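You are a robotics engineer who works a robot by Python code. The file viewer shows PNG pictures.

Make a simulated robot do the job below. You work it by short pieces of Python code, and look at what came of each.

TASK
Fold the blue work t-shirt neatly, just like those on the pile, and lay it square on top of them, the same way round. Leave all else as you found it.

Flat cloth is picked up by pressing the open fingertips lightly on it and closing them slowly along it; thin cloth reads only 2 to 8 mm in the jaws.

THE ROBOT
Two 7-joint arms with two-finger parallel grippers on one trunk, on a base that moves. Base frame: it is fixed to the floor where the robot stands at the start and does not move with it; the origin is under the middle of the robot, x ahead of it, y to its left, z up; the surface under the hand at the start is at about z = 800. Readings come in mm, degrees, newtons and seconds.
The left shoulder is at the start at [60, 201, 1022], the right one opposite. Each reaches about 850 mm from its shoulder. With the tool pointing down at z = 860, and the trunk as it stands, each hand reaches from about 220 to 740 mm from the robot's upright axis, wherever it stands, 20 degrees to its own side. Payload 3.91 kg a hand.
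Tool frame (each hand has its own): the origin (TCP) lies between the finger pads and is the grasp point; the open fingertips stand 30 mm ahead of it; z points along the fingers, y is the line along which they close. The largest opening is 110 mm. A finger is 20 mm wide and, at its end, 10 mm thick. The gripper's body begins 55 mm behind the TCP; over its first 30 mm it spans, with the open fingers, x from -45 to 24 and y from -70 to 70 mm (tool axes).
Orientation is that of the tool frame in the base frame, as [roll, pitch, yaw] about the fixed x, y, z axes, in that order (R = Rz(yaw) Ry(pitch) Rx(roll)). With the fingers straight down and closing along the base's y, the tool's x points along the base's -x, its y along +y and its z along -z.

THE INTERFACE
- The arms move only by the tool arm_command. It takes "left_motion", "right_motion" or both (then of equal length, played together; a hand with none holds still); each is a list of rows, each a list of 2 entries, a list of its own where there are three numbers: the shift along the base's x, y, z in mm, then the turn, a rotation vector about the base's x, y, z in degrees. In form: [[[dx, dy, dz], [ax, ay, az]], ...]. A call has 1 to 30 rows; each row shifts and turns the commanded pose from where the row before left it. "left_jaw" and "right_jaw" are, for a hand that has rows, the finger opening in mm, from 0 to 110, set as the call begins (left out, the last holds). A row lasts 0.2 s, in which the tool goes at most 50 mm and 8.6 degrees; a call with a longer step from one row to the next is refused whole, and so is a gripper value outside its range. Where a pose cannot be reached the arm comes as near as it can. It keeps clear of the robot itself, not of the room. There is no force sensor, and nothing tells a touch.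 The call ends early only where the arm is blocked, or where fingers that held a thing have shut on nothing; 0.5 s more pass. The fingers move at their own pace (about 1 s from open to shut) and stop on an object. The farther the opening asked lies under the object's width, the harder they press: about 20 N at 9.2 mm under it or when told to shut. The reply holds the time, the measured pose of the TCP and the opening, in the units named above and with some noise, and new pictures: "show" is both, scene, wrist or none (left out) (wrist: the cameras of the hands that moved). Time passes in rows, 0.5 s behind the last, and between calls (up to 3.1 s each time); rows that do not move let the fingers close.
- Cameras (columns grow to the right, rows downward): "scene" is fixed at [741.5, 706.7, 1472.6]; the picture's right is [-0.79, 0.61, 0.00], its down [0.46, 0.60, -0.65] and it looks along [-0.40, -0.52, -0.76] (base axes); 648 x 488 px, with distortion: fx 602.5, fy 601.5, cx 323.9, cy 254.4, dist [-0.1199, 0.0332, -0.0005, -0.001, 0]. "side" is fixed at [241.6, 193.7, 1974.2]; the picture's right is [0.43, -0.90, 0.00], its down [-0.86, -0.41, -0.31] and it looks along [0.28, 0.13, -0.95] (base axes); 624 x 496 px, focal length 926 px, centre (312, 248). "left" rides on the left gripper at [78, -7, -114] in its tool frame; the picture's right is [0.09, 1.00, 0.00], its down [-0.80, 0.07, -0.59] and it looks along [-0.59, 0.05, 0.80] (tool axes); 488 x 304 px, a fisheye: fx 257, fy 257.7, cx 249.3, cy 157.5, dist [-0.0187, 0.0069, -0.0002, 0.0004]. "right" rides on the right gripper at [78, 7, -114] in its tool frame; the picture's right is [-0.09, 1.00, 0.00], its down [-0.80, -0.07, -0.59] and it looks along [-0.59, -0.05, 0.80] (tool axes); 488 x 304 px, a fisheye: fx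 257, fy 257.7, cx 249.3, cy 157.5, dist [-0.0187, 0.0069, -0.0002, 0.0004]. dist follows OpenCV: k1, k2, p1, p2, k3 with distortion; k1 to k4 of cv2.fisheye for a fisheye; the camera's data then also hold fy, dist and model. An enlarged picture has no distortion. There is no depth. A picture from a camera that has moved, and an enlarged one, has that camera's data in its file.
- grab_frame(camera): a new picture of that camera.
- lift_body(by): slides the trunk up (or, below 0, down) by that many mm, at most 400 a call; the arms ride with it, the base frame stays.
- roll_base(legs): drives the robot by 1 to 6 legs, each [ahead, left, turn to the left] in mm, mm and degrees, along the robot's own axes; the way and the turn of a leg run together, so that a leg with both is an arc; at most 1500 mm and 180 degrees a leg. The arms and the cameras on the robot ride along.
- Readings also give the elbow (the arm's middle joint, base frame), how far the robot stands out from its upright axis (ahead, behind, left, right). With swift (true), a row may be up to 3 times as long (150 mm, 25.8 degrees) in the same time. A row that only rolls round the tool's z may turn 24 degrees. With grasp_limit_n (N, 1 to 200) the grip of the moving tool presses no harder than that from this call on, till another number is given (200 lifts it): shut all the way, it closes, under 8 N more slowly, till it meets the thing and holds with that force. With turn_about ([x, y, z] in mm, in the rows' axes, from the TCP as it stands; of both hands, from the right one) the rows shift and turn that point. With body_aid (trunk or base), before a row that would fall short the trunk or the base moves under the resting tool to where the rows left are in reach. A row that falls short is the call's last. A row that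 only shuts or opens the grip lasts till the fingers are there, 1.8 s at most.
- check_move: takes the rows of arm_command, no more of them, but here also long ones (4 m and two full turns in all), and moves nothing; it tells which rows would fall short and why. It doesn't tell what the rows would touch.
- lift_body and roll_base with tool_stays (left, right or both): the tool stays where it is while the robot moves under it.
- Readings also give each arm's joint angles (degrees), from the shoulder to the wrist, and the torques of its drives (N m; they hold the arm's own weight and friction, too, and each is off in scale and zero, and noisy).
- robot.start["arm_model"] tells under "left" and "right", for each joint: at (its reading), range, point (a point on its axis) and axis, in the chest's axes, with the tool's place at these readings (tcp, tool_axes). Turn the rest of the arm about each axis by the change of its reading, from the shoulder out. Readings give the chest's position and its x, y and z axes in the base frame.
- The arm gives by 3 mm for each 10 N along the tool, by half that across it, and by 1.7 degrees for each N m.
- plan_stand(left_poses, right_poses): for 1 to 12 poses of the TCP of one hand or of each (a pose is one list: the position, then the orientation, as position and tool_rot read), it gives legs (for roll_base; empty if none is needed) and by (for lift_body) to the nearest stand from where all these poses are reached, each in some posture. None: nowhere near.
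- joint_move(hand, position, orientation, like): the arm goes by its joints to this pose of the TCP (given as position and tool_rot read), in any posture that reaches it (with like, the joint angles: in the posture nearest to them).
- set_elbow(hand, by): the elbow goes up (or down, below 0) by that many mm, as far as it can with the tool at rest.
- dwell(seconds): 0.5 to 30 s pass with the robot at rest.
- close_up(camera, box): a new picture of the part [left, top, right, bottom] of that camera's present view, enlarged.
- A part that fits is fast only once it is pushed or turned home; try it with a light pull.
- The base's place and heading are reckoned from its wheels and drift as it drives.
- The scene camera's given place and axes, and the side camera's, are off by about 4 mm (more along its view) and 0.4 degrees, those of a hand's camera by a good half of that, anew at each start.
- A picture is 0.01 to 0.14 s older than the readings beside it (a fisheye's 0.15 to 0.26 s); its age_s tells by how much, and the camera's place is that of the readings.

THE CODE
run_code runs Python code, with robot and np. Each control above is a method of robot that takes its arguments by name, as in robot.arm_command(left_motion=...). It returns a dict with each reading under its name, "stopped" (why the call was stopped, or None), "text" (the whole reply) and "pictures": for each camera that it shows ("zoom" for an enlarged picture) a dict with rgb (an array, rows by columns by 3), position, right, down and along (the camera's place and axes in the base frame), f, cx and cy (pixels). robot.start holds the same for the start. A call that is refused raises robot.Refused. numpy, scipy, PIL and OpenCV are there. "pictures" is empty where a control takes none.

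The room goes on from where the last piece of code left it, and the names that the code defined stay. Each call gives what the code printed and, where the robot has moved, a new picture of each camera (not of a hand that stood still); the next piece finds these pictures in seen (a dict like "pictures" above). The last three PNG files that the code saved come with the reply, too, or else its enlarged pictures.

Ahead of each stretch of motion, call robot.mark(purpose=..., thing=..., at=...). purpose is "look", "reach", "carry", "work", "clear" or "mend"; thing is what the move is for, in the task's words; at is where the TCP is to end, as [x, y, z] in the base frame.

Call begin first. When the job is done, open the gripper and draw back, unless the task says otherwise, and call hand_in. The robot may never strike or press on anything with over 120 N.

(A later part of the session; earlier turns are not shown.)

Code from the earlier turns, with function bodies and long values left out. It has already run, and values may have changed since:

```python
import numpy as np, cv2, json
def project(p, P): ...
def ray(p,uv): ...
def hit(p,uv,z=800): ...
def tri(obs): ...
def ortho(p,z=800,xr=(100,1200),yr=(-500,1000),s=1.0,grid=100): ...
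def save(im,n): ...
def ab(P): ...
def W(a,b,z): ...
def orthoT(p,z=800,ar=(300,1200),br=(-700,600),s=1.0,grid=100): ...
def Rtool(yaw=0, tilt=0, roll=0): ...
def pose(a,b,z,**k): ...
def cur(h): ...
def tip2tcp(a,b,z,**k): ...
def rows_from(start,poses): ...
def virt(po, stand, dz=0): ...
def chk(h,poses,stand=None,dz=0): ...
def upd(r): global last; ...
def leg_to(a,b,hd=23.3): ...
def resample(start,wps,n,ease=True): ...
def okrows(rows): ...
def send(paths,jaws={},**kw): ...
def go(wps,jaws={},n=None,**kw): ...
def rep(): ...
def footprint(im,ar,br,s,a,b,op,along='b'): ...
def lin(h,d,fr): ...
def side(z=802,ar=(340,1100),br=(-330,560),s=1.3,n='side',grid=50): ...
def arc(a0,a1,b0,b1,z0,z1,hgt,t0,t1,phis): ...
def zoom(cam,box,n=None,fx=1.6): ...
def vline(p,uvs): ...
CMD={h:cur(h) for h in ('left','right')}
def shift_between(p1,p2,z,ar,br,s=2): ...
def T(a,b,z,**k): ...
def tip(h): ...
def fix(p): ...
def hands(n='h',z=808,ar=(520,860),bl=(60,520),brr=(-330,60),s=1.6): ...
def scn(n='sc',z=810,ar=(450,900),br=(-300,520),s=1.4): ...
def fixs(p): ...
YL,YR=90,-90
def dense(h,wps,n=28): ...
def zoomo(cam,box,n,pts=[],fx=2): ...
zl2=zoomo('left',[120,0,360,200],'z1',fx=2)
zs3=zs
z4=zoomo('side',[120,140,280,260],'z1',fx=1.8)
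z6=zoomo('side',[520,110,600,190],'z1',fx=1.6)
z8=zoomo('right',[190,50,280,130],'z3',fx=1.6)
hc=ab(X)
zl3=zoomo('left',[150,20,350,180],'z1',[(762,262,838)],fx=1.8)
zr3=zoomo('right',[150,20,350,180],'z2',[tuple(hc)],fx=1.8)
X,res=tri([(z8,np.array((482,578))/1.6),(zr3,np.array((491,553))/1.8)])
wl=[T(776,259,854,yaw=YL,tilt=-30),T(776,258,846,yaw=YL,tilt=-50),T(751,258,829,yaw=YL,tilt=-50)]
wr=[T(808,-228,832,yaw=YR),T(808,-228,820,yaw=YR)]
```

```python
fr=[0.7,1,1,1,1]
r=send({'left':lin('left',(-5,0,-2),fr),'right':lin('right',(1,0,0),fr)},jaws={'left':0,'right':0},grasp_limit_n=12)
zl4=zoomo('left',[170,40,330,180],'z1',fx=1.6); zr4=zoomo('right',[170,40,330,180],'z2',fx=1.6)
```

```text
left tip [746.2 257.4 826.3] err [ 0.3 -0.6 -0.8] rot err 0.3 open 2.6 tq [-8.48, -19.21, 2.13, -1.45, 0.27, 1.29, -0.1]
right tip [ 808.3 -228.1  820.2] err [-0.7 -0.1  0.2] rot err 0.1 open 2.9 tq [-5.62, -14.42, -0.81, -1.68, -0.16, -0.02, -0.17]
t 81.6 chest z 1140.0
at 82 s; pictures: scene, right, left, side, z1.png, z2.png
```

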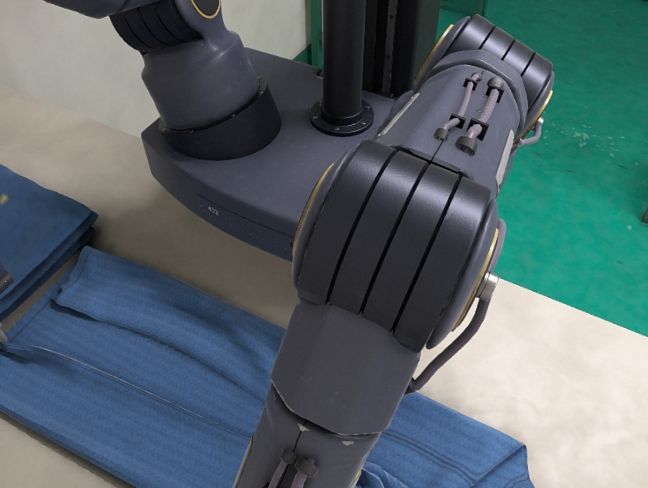

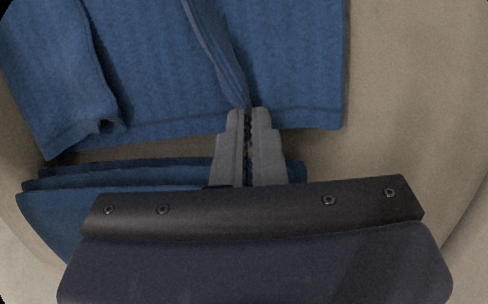

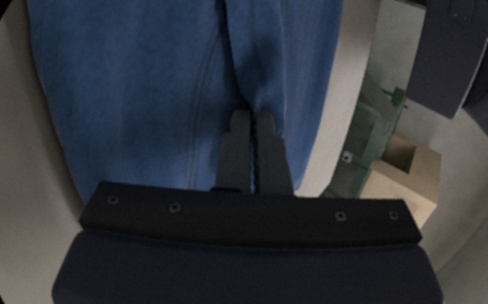

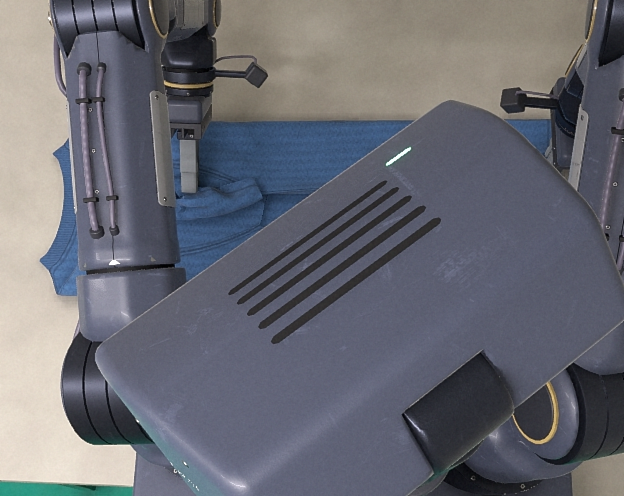

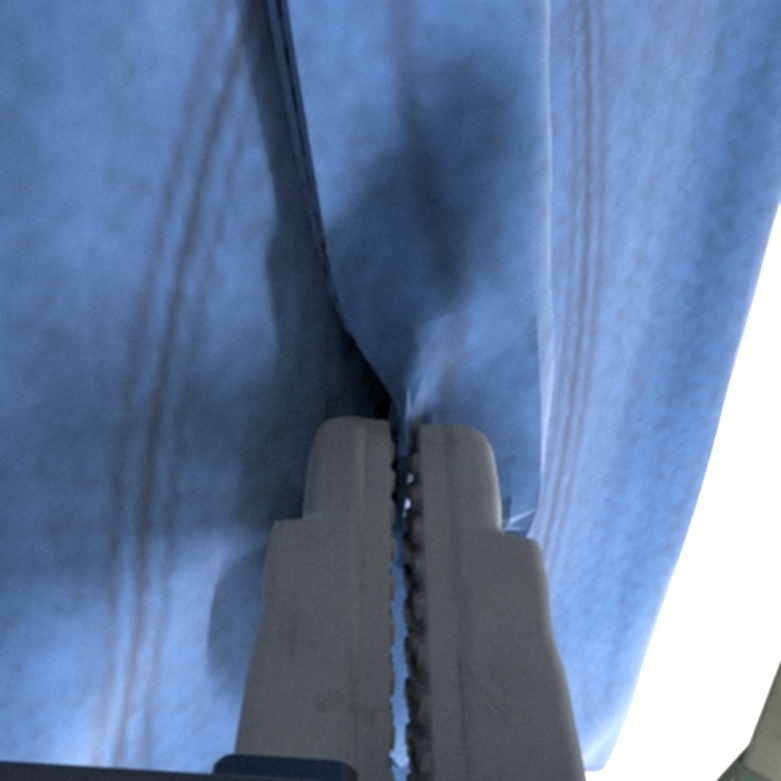

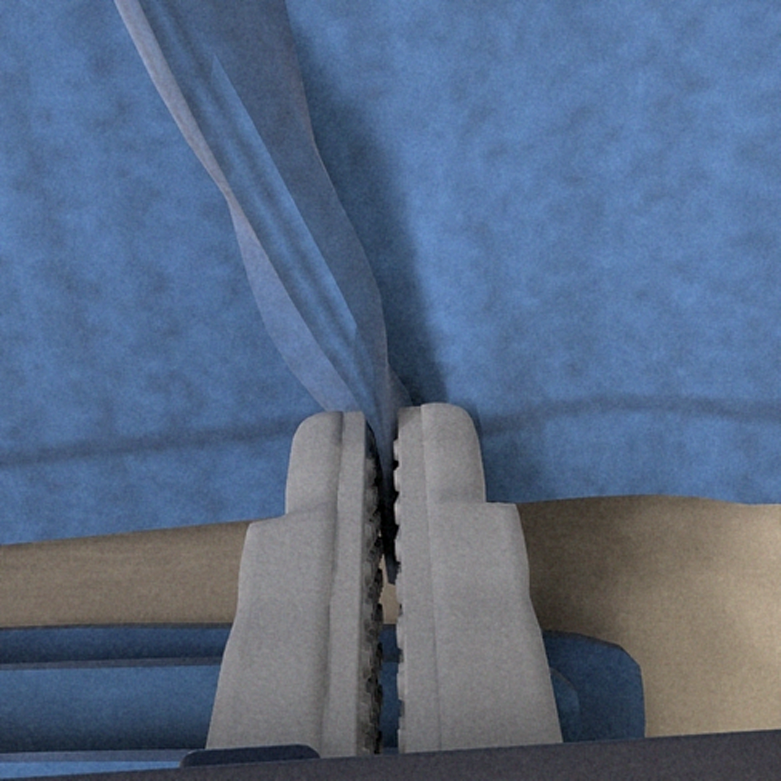

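```python
wl=[T(735,262,880,yaw=YL,tilt=-25),T(742,266,950,yaw=YL,tilt=-3),T(795,267,1002,yaw=YL,tilt=0),T(860,267,1013,yaw=YL,tilt=0),T(908,267,992,yaw=YL,tilt=0)]
wr=[T(806,-228,840,yaw=YR,tilt=5),T(815,-228,866,yaw=YR,tilt=10),T(845,-228,888,yaw=YR,tilt=10),T(875,-228,894,yaw=YR,tilt=8),T(898,-228,884,yaw=YR,tilt=6)]
print(chk('left',dense('left',wl,20)),chk('right',dense('right',wr,10)))
r=go({'left':wl,'right':wr},n=12,grasp_limit_n=20)
p=side(ar=(540,1100),z=804); zs=zoomo('scene',[0,270,460,488],'z1',fx=1.8); zl4=zoomo('left',[100,0,420,200],'z2',fx=1.8)
```

```text
every row is in reach every row is in reach
left tip [908.5 266.6 991.2] err [ 0.7 -0.4 -0.8] rot err 0.3 open 2.3 tq [-8.14, -16.42, 2.02, -3.84, -0.03, 0.04, -0.03]
right tip [ 897.7 -228.   883.8] err [-0.3 -0.1 -0.2] rot err 0.2 open 2.9 tq [-5.34, -14.82, -0.27, -2.89, -0.03, -0.34, -0.24]
t 84.5 chest z 1140.3
at 85 s; pictures: scene, right, left, side, side.png, z1.png, z2.png
```

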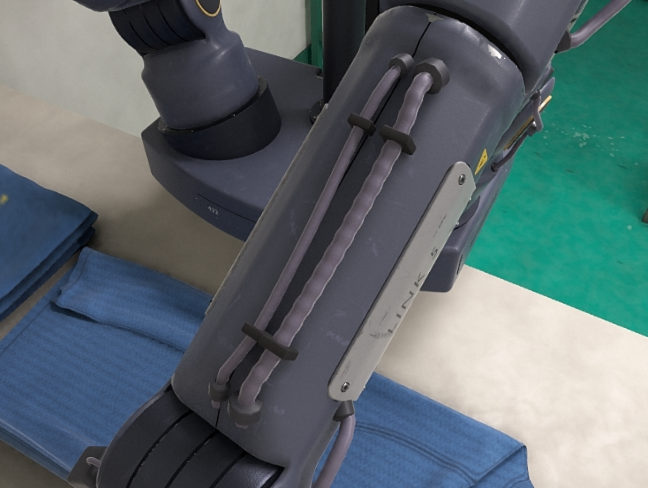

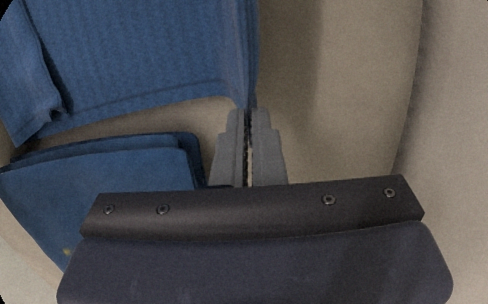

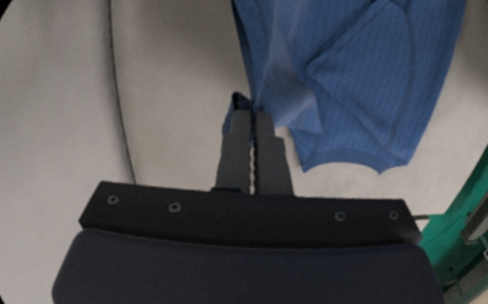

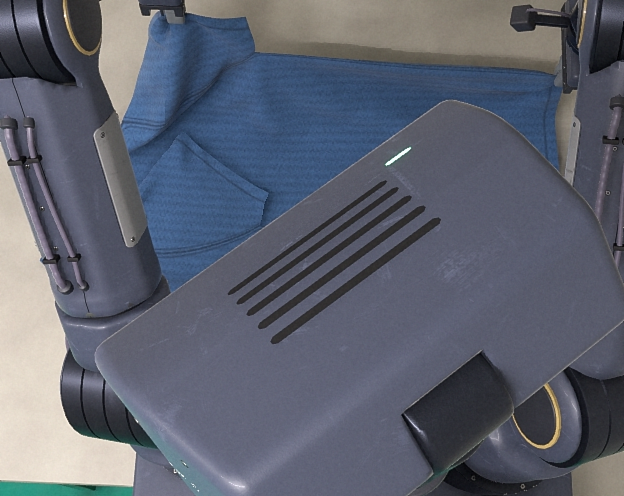

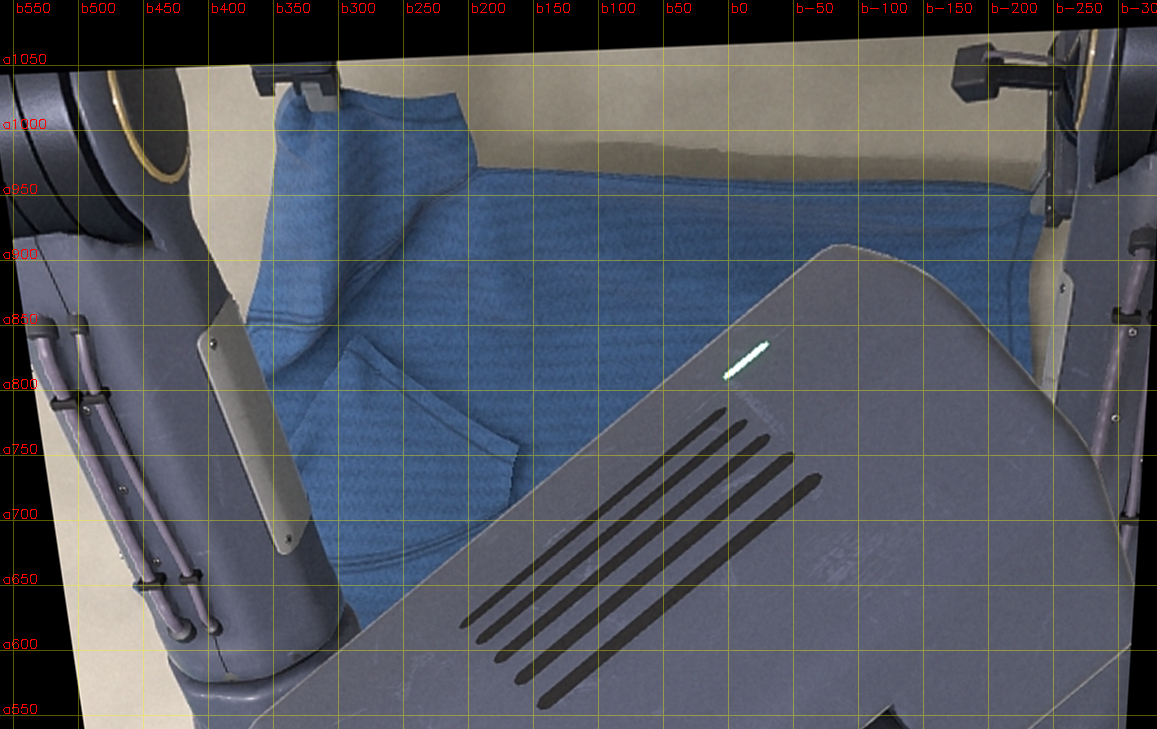

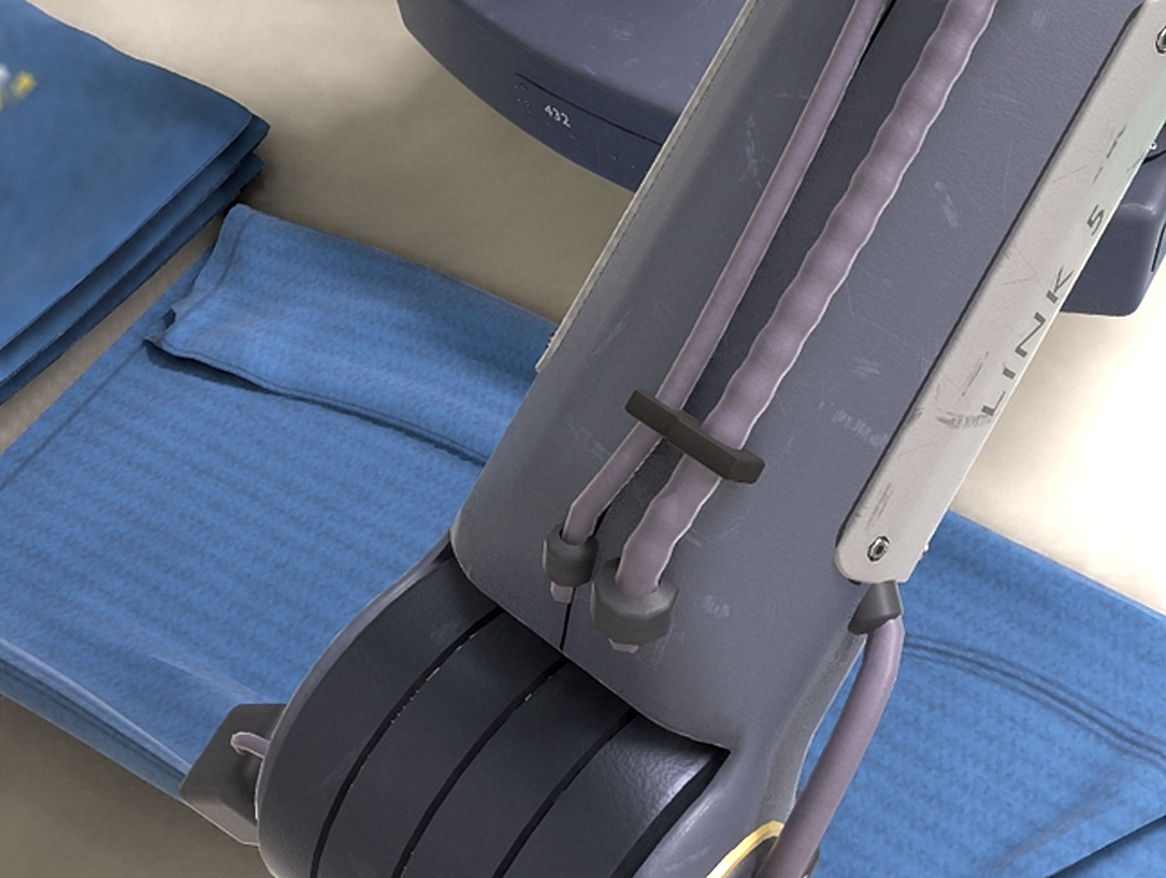

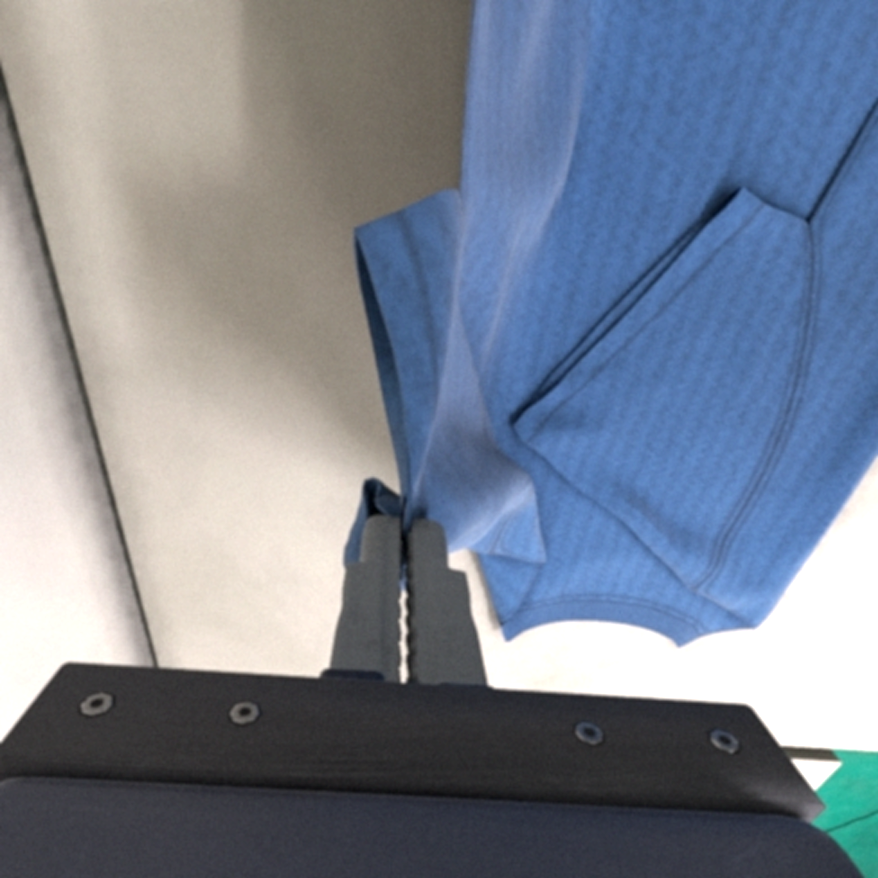

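```python
print(ab(hit(zl4,np.array([[470,552],[505,640],[680,645],[757,625]])/1.8,804)))
r=go({'left':[T(935,262,984,yaw=YL,tilt=-5),T(968,260,962,yaw=YL,tilt=-10)],'right':[T(903,-228,881,yaw=YR,tilt=4)]},n=4)
p=side(ar=(540,1100),z=804); zl4=zoomo('left',[100,0,420,200],'z2',fx=1.8)
```

```text
[[843.7 374.5 804. ]
 [798.6 457.2 804. ]
 [646.8 449.3 804. ]
 [591.7 422.3 804. ]]
left tip [968.5 258.9 961.5] err [ 0.6 -1.  -0.5] rot err 0.2 open 2.3 tq [-9.82, -20.97, 2.18, -4.07, 0.03, 0.33, 0.04]
right tip [ 902.9 -228.5  881.6] err [-0.2 -0.5  0.6] rot err 0.3 open 2.9 tq [-5.3, -15.26, -0.97, -2.92, -0.16, -0.27, -0.2]
t 86.4 chest z 1140.3
at 87 s; pictures: scene, right, left, side, side.png, z2.png
```

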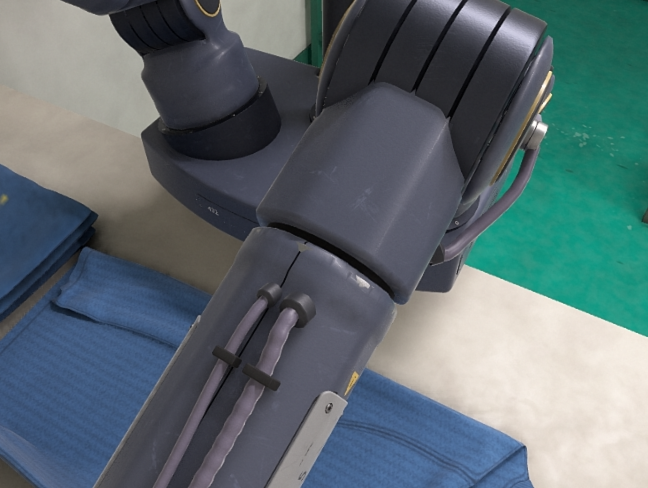

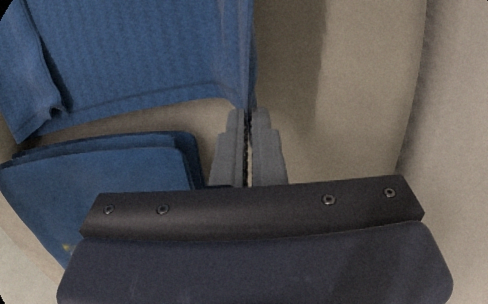

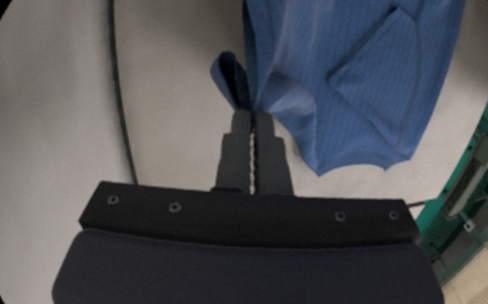

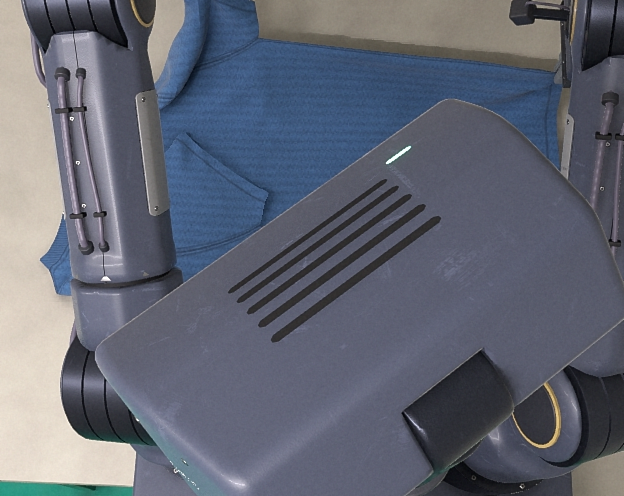

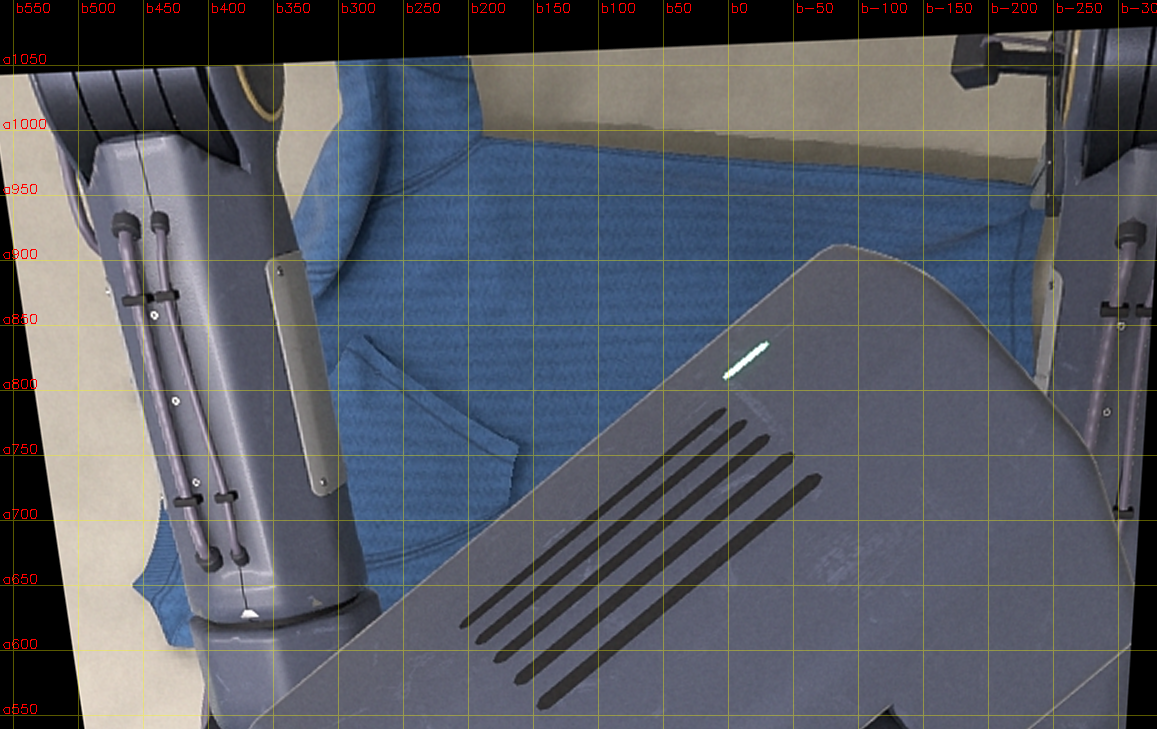

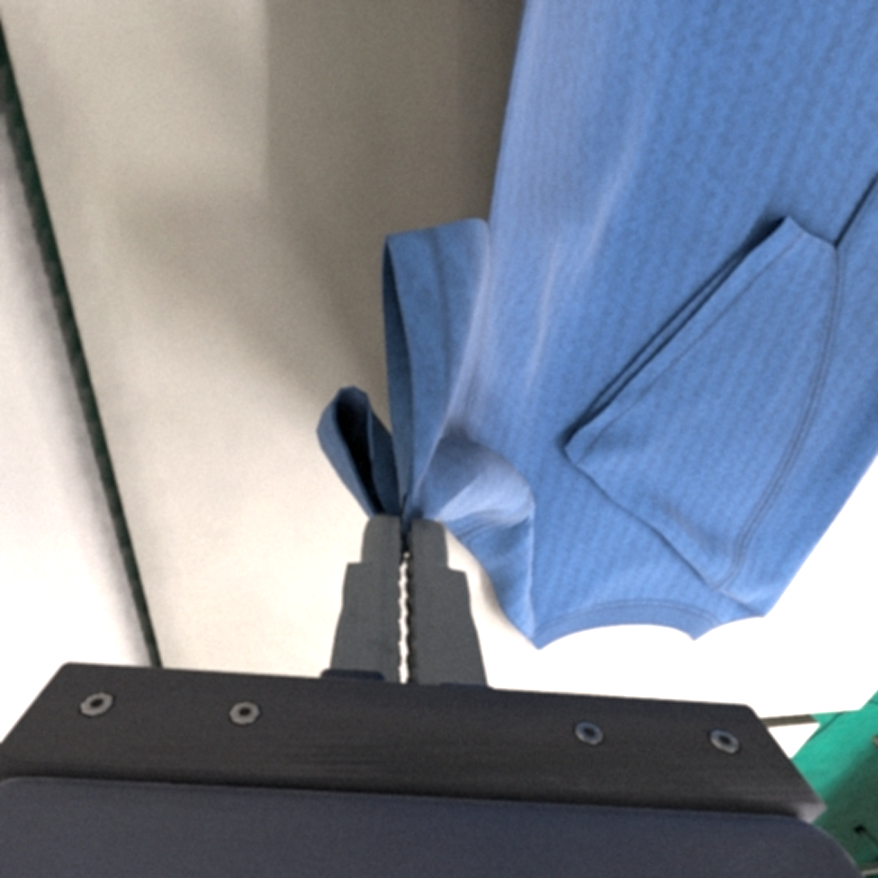

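```python
zl5=zoomo('left',[200,50,360,190],'z1',fx=2); z5=zoomo('side',[130,0,290,130],'z2',fx=1.6)
print(ab(hit(zl4,np.array([[538,647],[695,637],[765,615]])/1.8,804)))
```

```text
[[801.  450.5 804. ]
 [647.9 447.5 804. ]
 [586.1 424.9 804. ]]
at 87 s; pictures: z1.png, z2.png
```

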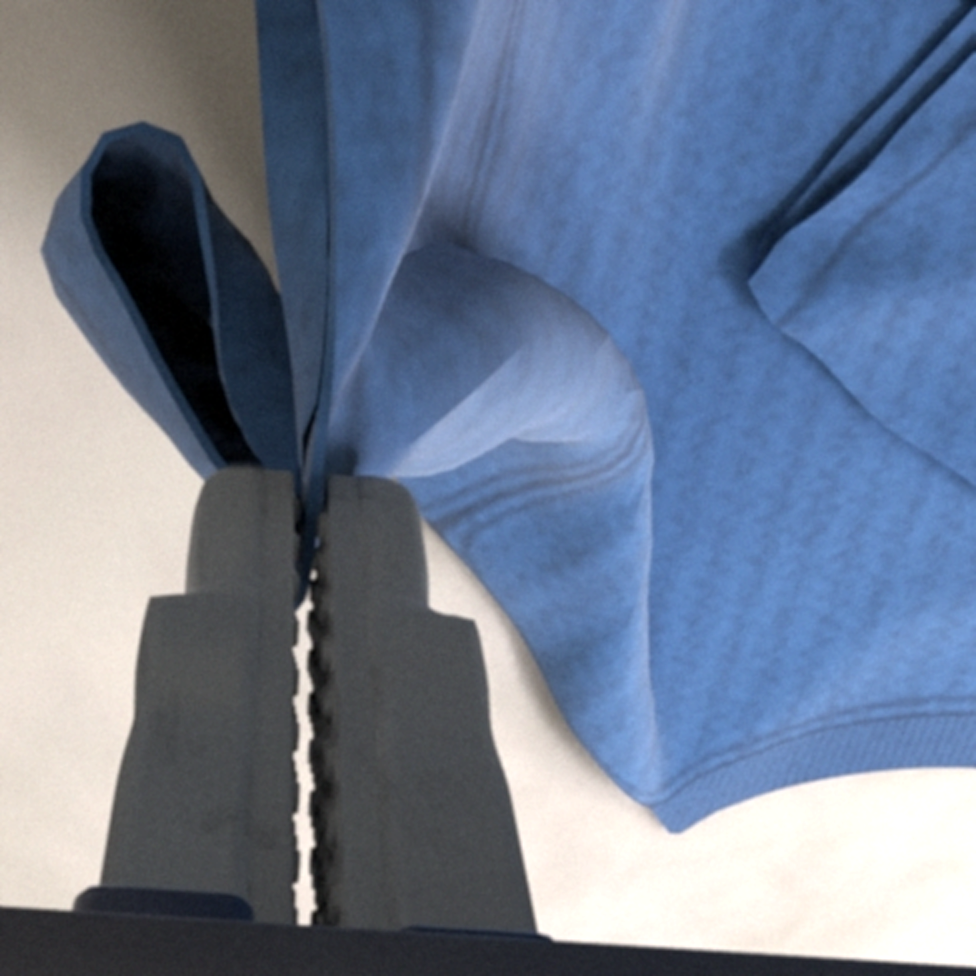

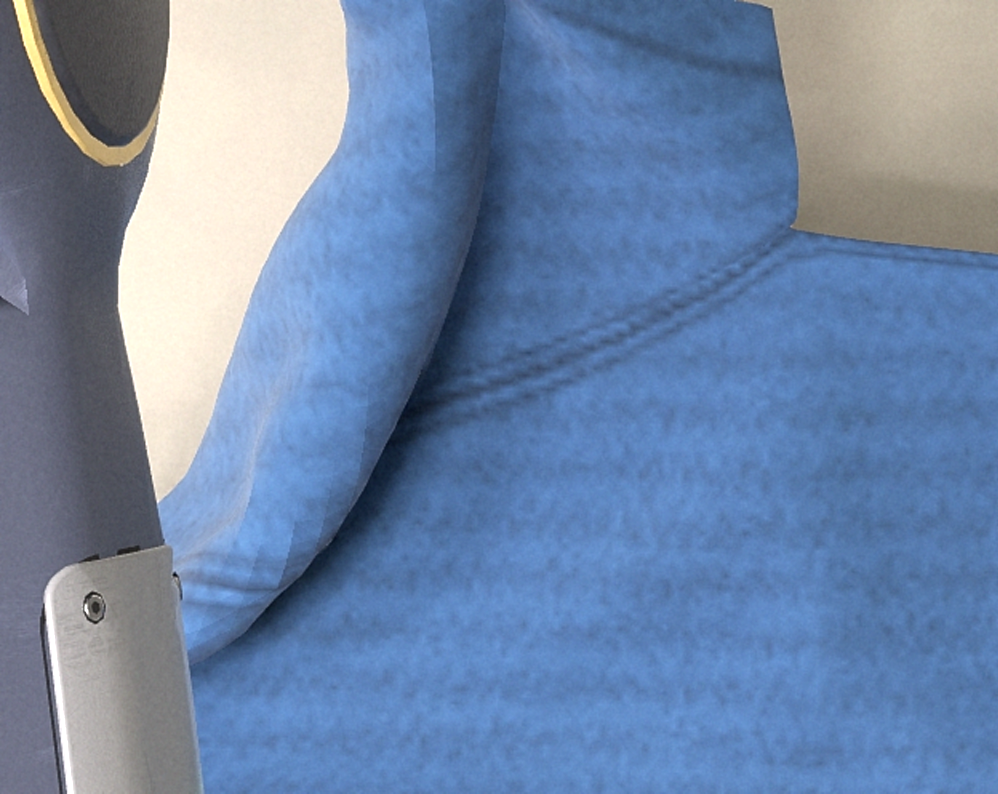

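```python
wl=[T(1000,254,955,yaw=YL+8,tilt=-5),T(1036,248,938,yaw=YL+20,tilt=0)]
wr=[T(935,-228,868,yaw=YR,tilt=0)]
print(chk('left',dense('left',wl,8)))
r=go({'left':wl,'right':wr},n=5)
p=side(ar=(540,1100),z=804); zl4=zoomo('left',[140,20,400,200],'z2',fx=1.8)
```

```text
every row is in reach
left tip [1037.   246.9  937.9] err [ 1.  -1.1 -0.1] rot err 0.2 open 2.3 tq [-9.78, -21.53, 1.6, -4.48, 0.24, 0.07, 0.01]
right tip [ 934.8 -228.3  868.7] err [-0.3 -0.4  0.7] rot err 0.2 open 2.9 tq [-6.05, -17.33, -0.83, -3.21, -0.07, -0.21, -0.2]
t 88.9 chest z 1140.3
at 89 s; pictures: scene, right, left, side, side.png, z2.png
```

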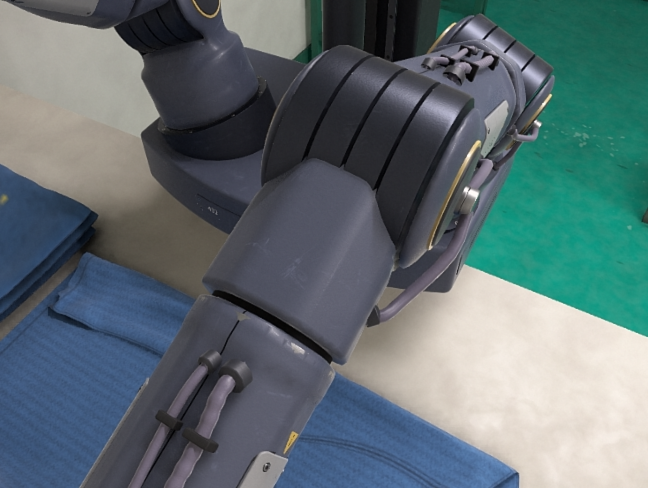

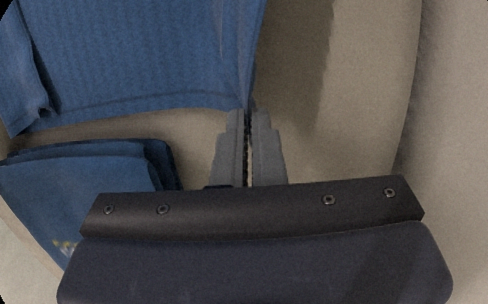

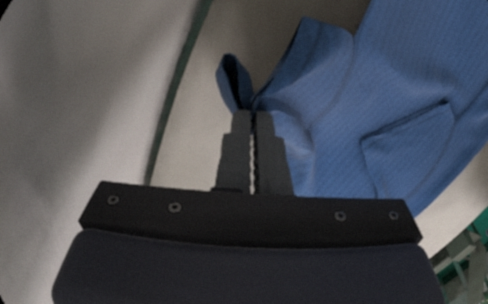

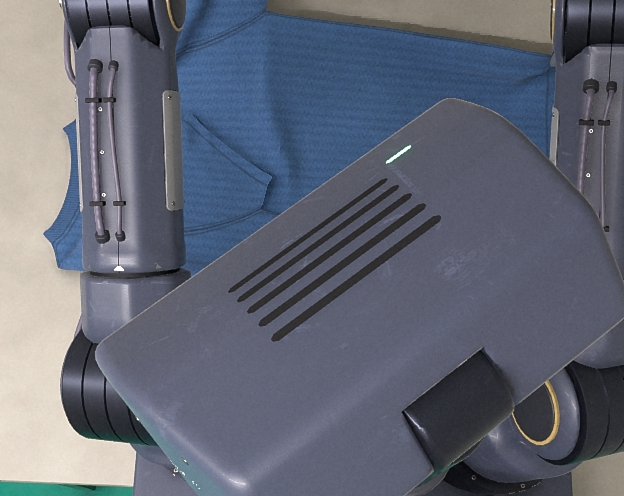

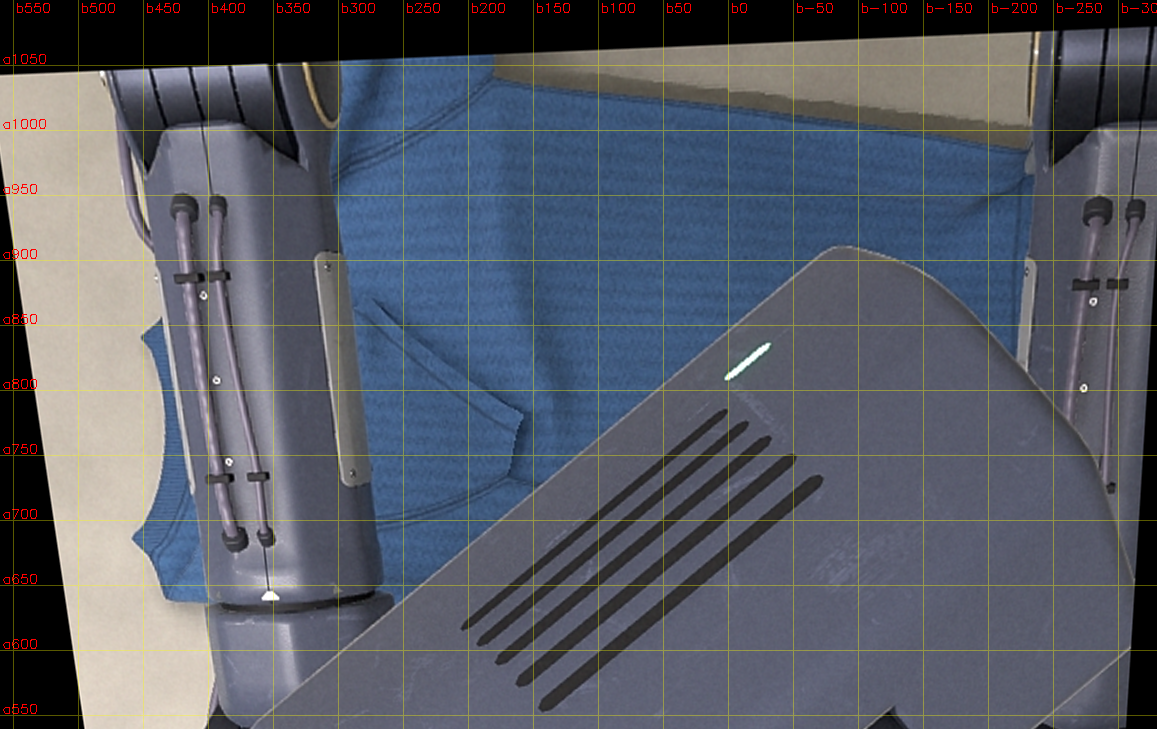

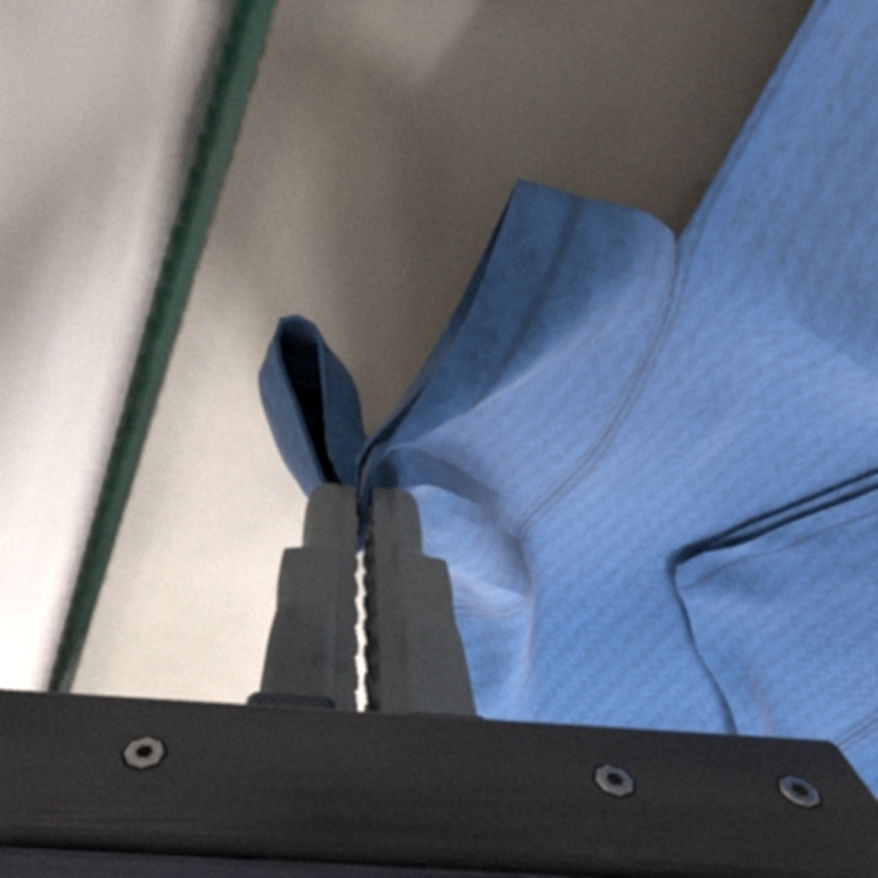

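```python
PL=[T(a,b,z,yaw=YL+y,tilt=t) for a,b,z,y,t in [(1024,250,946,16,0),(995,253,962,10,0),(958,256,973,4,0),(918,258,976,0,2),(880,259,967,0,5),(846,260,948,0,8),(815,260,924,0,11),(787,260,900,0,13),(762,260,876,0,15),(742,260,856,0,15),(729,260,843,0,15),(724,260,838,0,15)]]
PR=[T(a,-228,z,yaw=YR,tilt=t) for a,z,t in [(931,871,0),(921,876,1),(909,880,4),(895,881,8),(879,876,14),(861,866,20),(843,853,26),(827,840,32),(814,829,36),(806,822,38),(804,820,38),(804,820,38)]]
print(robot.check_move(left_motion=rows_from(CMD['left'],PL),right_motion=rows_from(CMD['right'],PR))['text'])
robot.mark(purpose='work',thing='fold the far side and sleeve of the blue t-shirt inward',at=[float(x) for x in PL[-1][0]])
r=send({'left':PL,'right':PR})
p=side(ar=(540,1000),z=808); zs=zoomo('scene',[0,220,560,488],'z1',fx=1.8); zl4=zoomo('left',[100,0,420,200],'z2',fx=1.8)
```

```text
every row is in reach
left tip [723.8 259.1 837.6] err [-0.2 -0.9 -0.4] rot err 0.1 open 2.3 tq [-5.8, -11.69, 0.51, -0.24, 0.25, -0.12, -0.07]
right tip [ 803.7 -228.4  820.3] err [-0.3 -0.3  0.3] rot err 0.1 open 2.6 tq [-4.89, -13.58, 3.08, 1.17, -0.32, -0.63, -0.16]
t 92.1 chest z 1140.0
at 92 s; pictures: scene, right, left, side, side.png, z1.png, z2.png
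```

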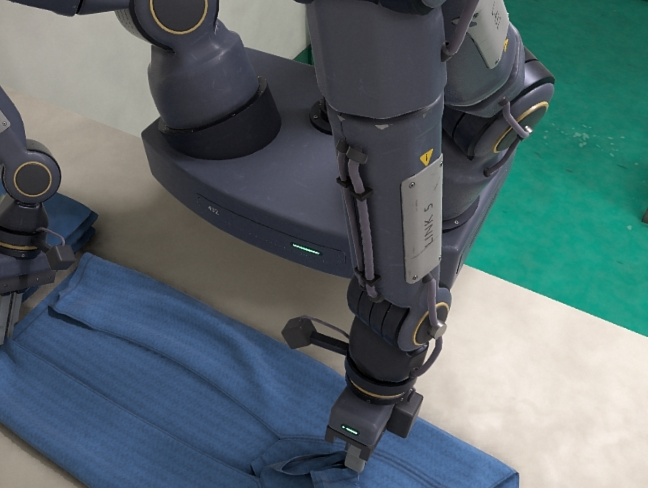

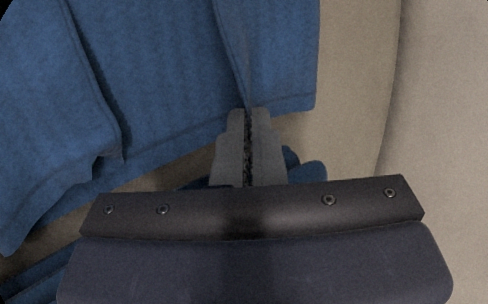

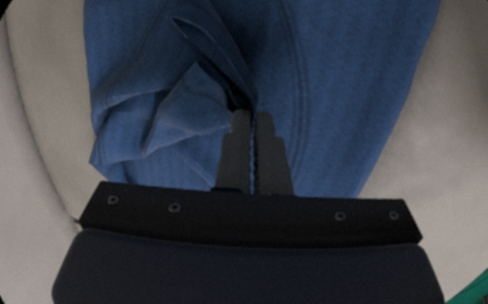

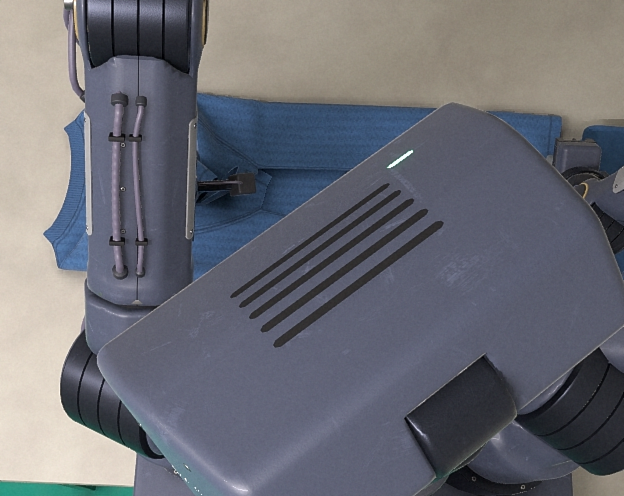

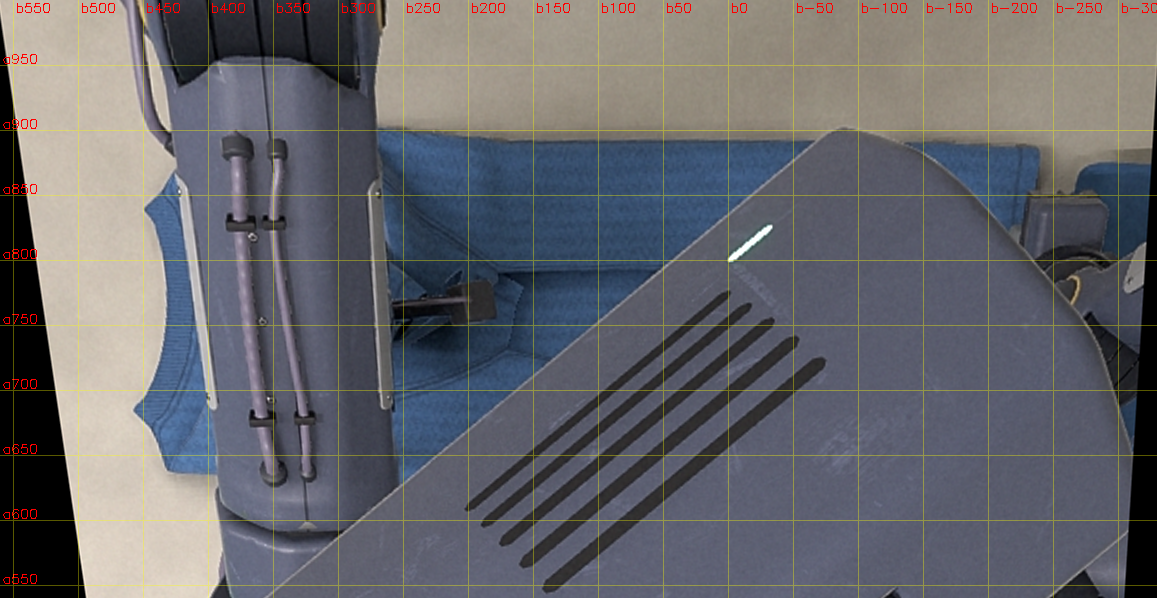

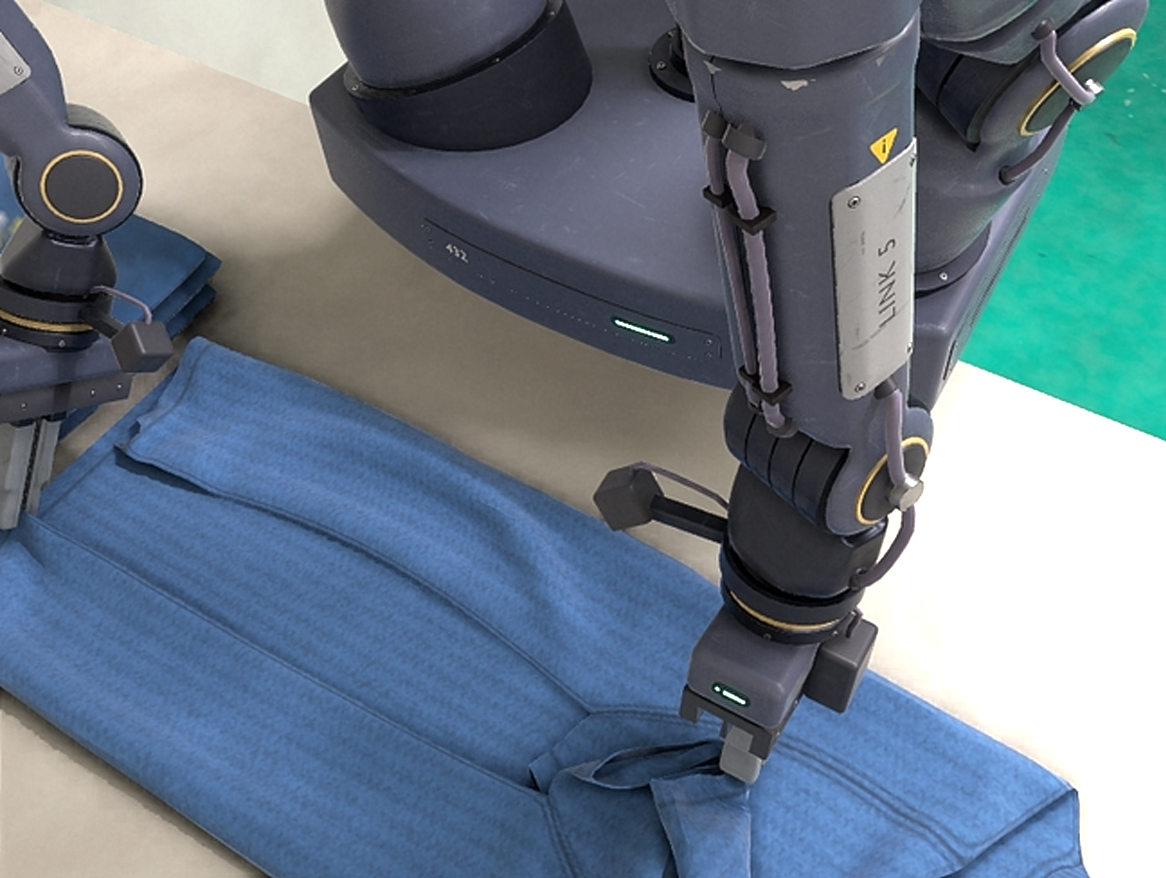

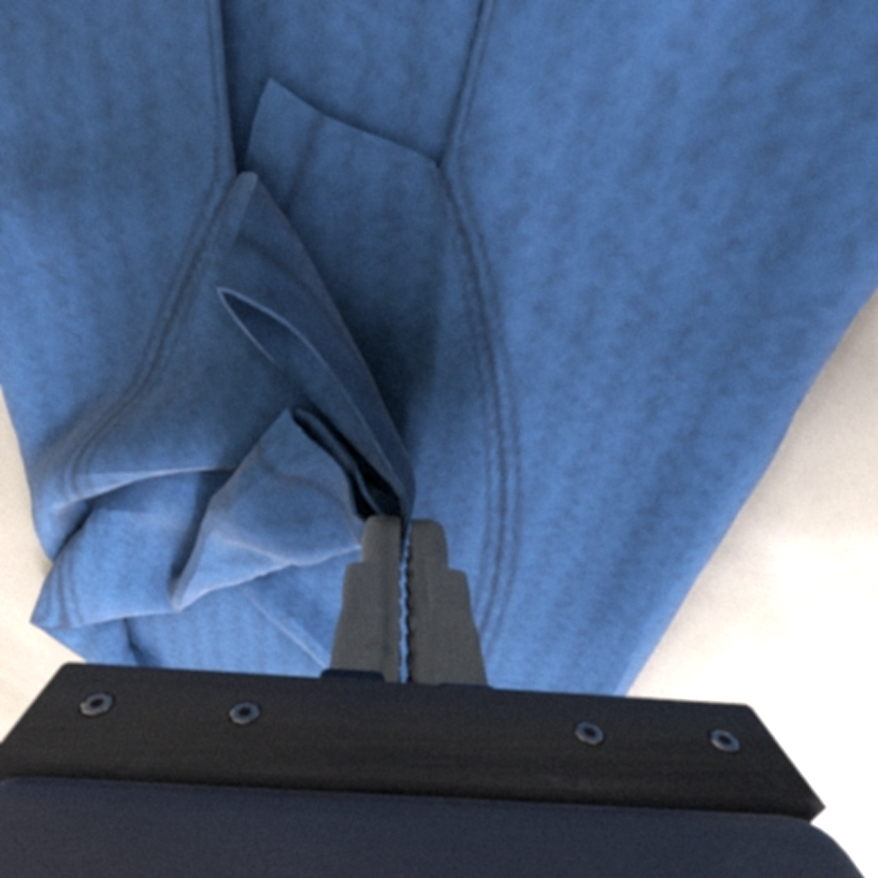

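```python
X,res=tri([(zs,np.array((652,780))/1.8),(zl4,np.array((290,408))/1.8)]); print('tip',ab(X),res)
X,res=tri([(zs,np.array((578,773))/1.8),(zl4,np.array((218,290))/1.8)]); print('lower corner',ab(X),res)
robot.mark(purpose='mend',thing='rolled far sleeve of the blue t-shirt',at=[float(x) for x in T(765,240,880,yaw=YL)[0]])
PL=[T(a,b,z,yaw=YL,tilt=t) for a,b,z,t in [(724,260,838,15),(724,260,839,15),(723,260,845,14),(724,258,862,8),(738,252,880,0),(756,246,888,-6)]]
r=send({'left':PL},jaws={'left':18})
zl5=zoomo('left',[120,20,360,200],'z1',fx=2); zs5=zoomo('scene',[240,400,420,488],'z2',fx=1.8); z5=zoomo('side',[120,70,290,230],'z3',fx=1.8)
```

```text
tip [759.2 222.7 841.1] [array([ 0.7, -0. ]), array([-0.7, -1.3])]
lower corner [775.8 191.9 848. ] [array([4.7, 0.7]), array([ -5.3, -11.4])]
left tip [756.2 245.1 887.2] err [ 0.3 -0.8 -0.8] rot err 0.2 open 18.3 tq [-5.75, -12.85, 2.15, -1.56, 0.09, 0.15, -0.04]
right tip [ 803.8 -228.4  820.3] err [-0.2 -0.3  0.3] rot err 0.3 open 2.6 tq [-4.21, -13.77, 2.82, 1.97, -0.42, -0.68, -0.15]
t 95.2 chest z 1140.5
at 95 s; pictures: scene, left, side, z1.png, z2.png, z3.png
```

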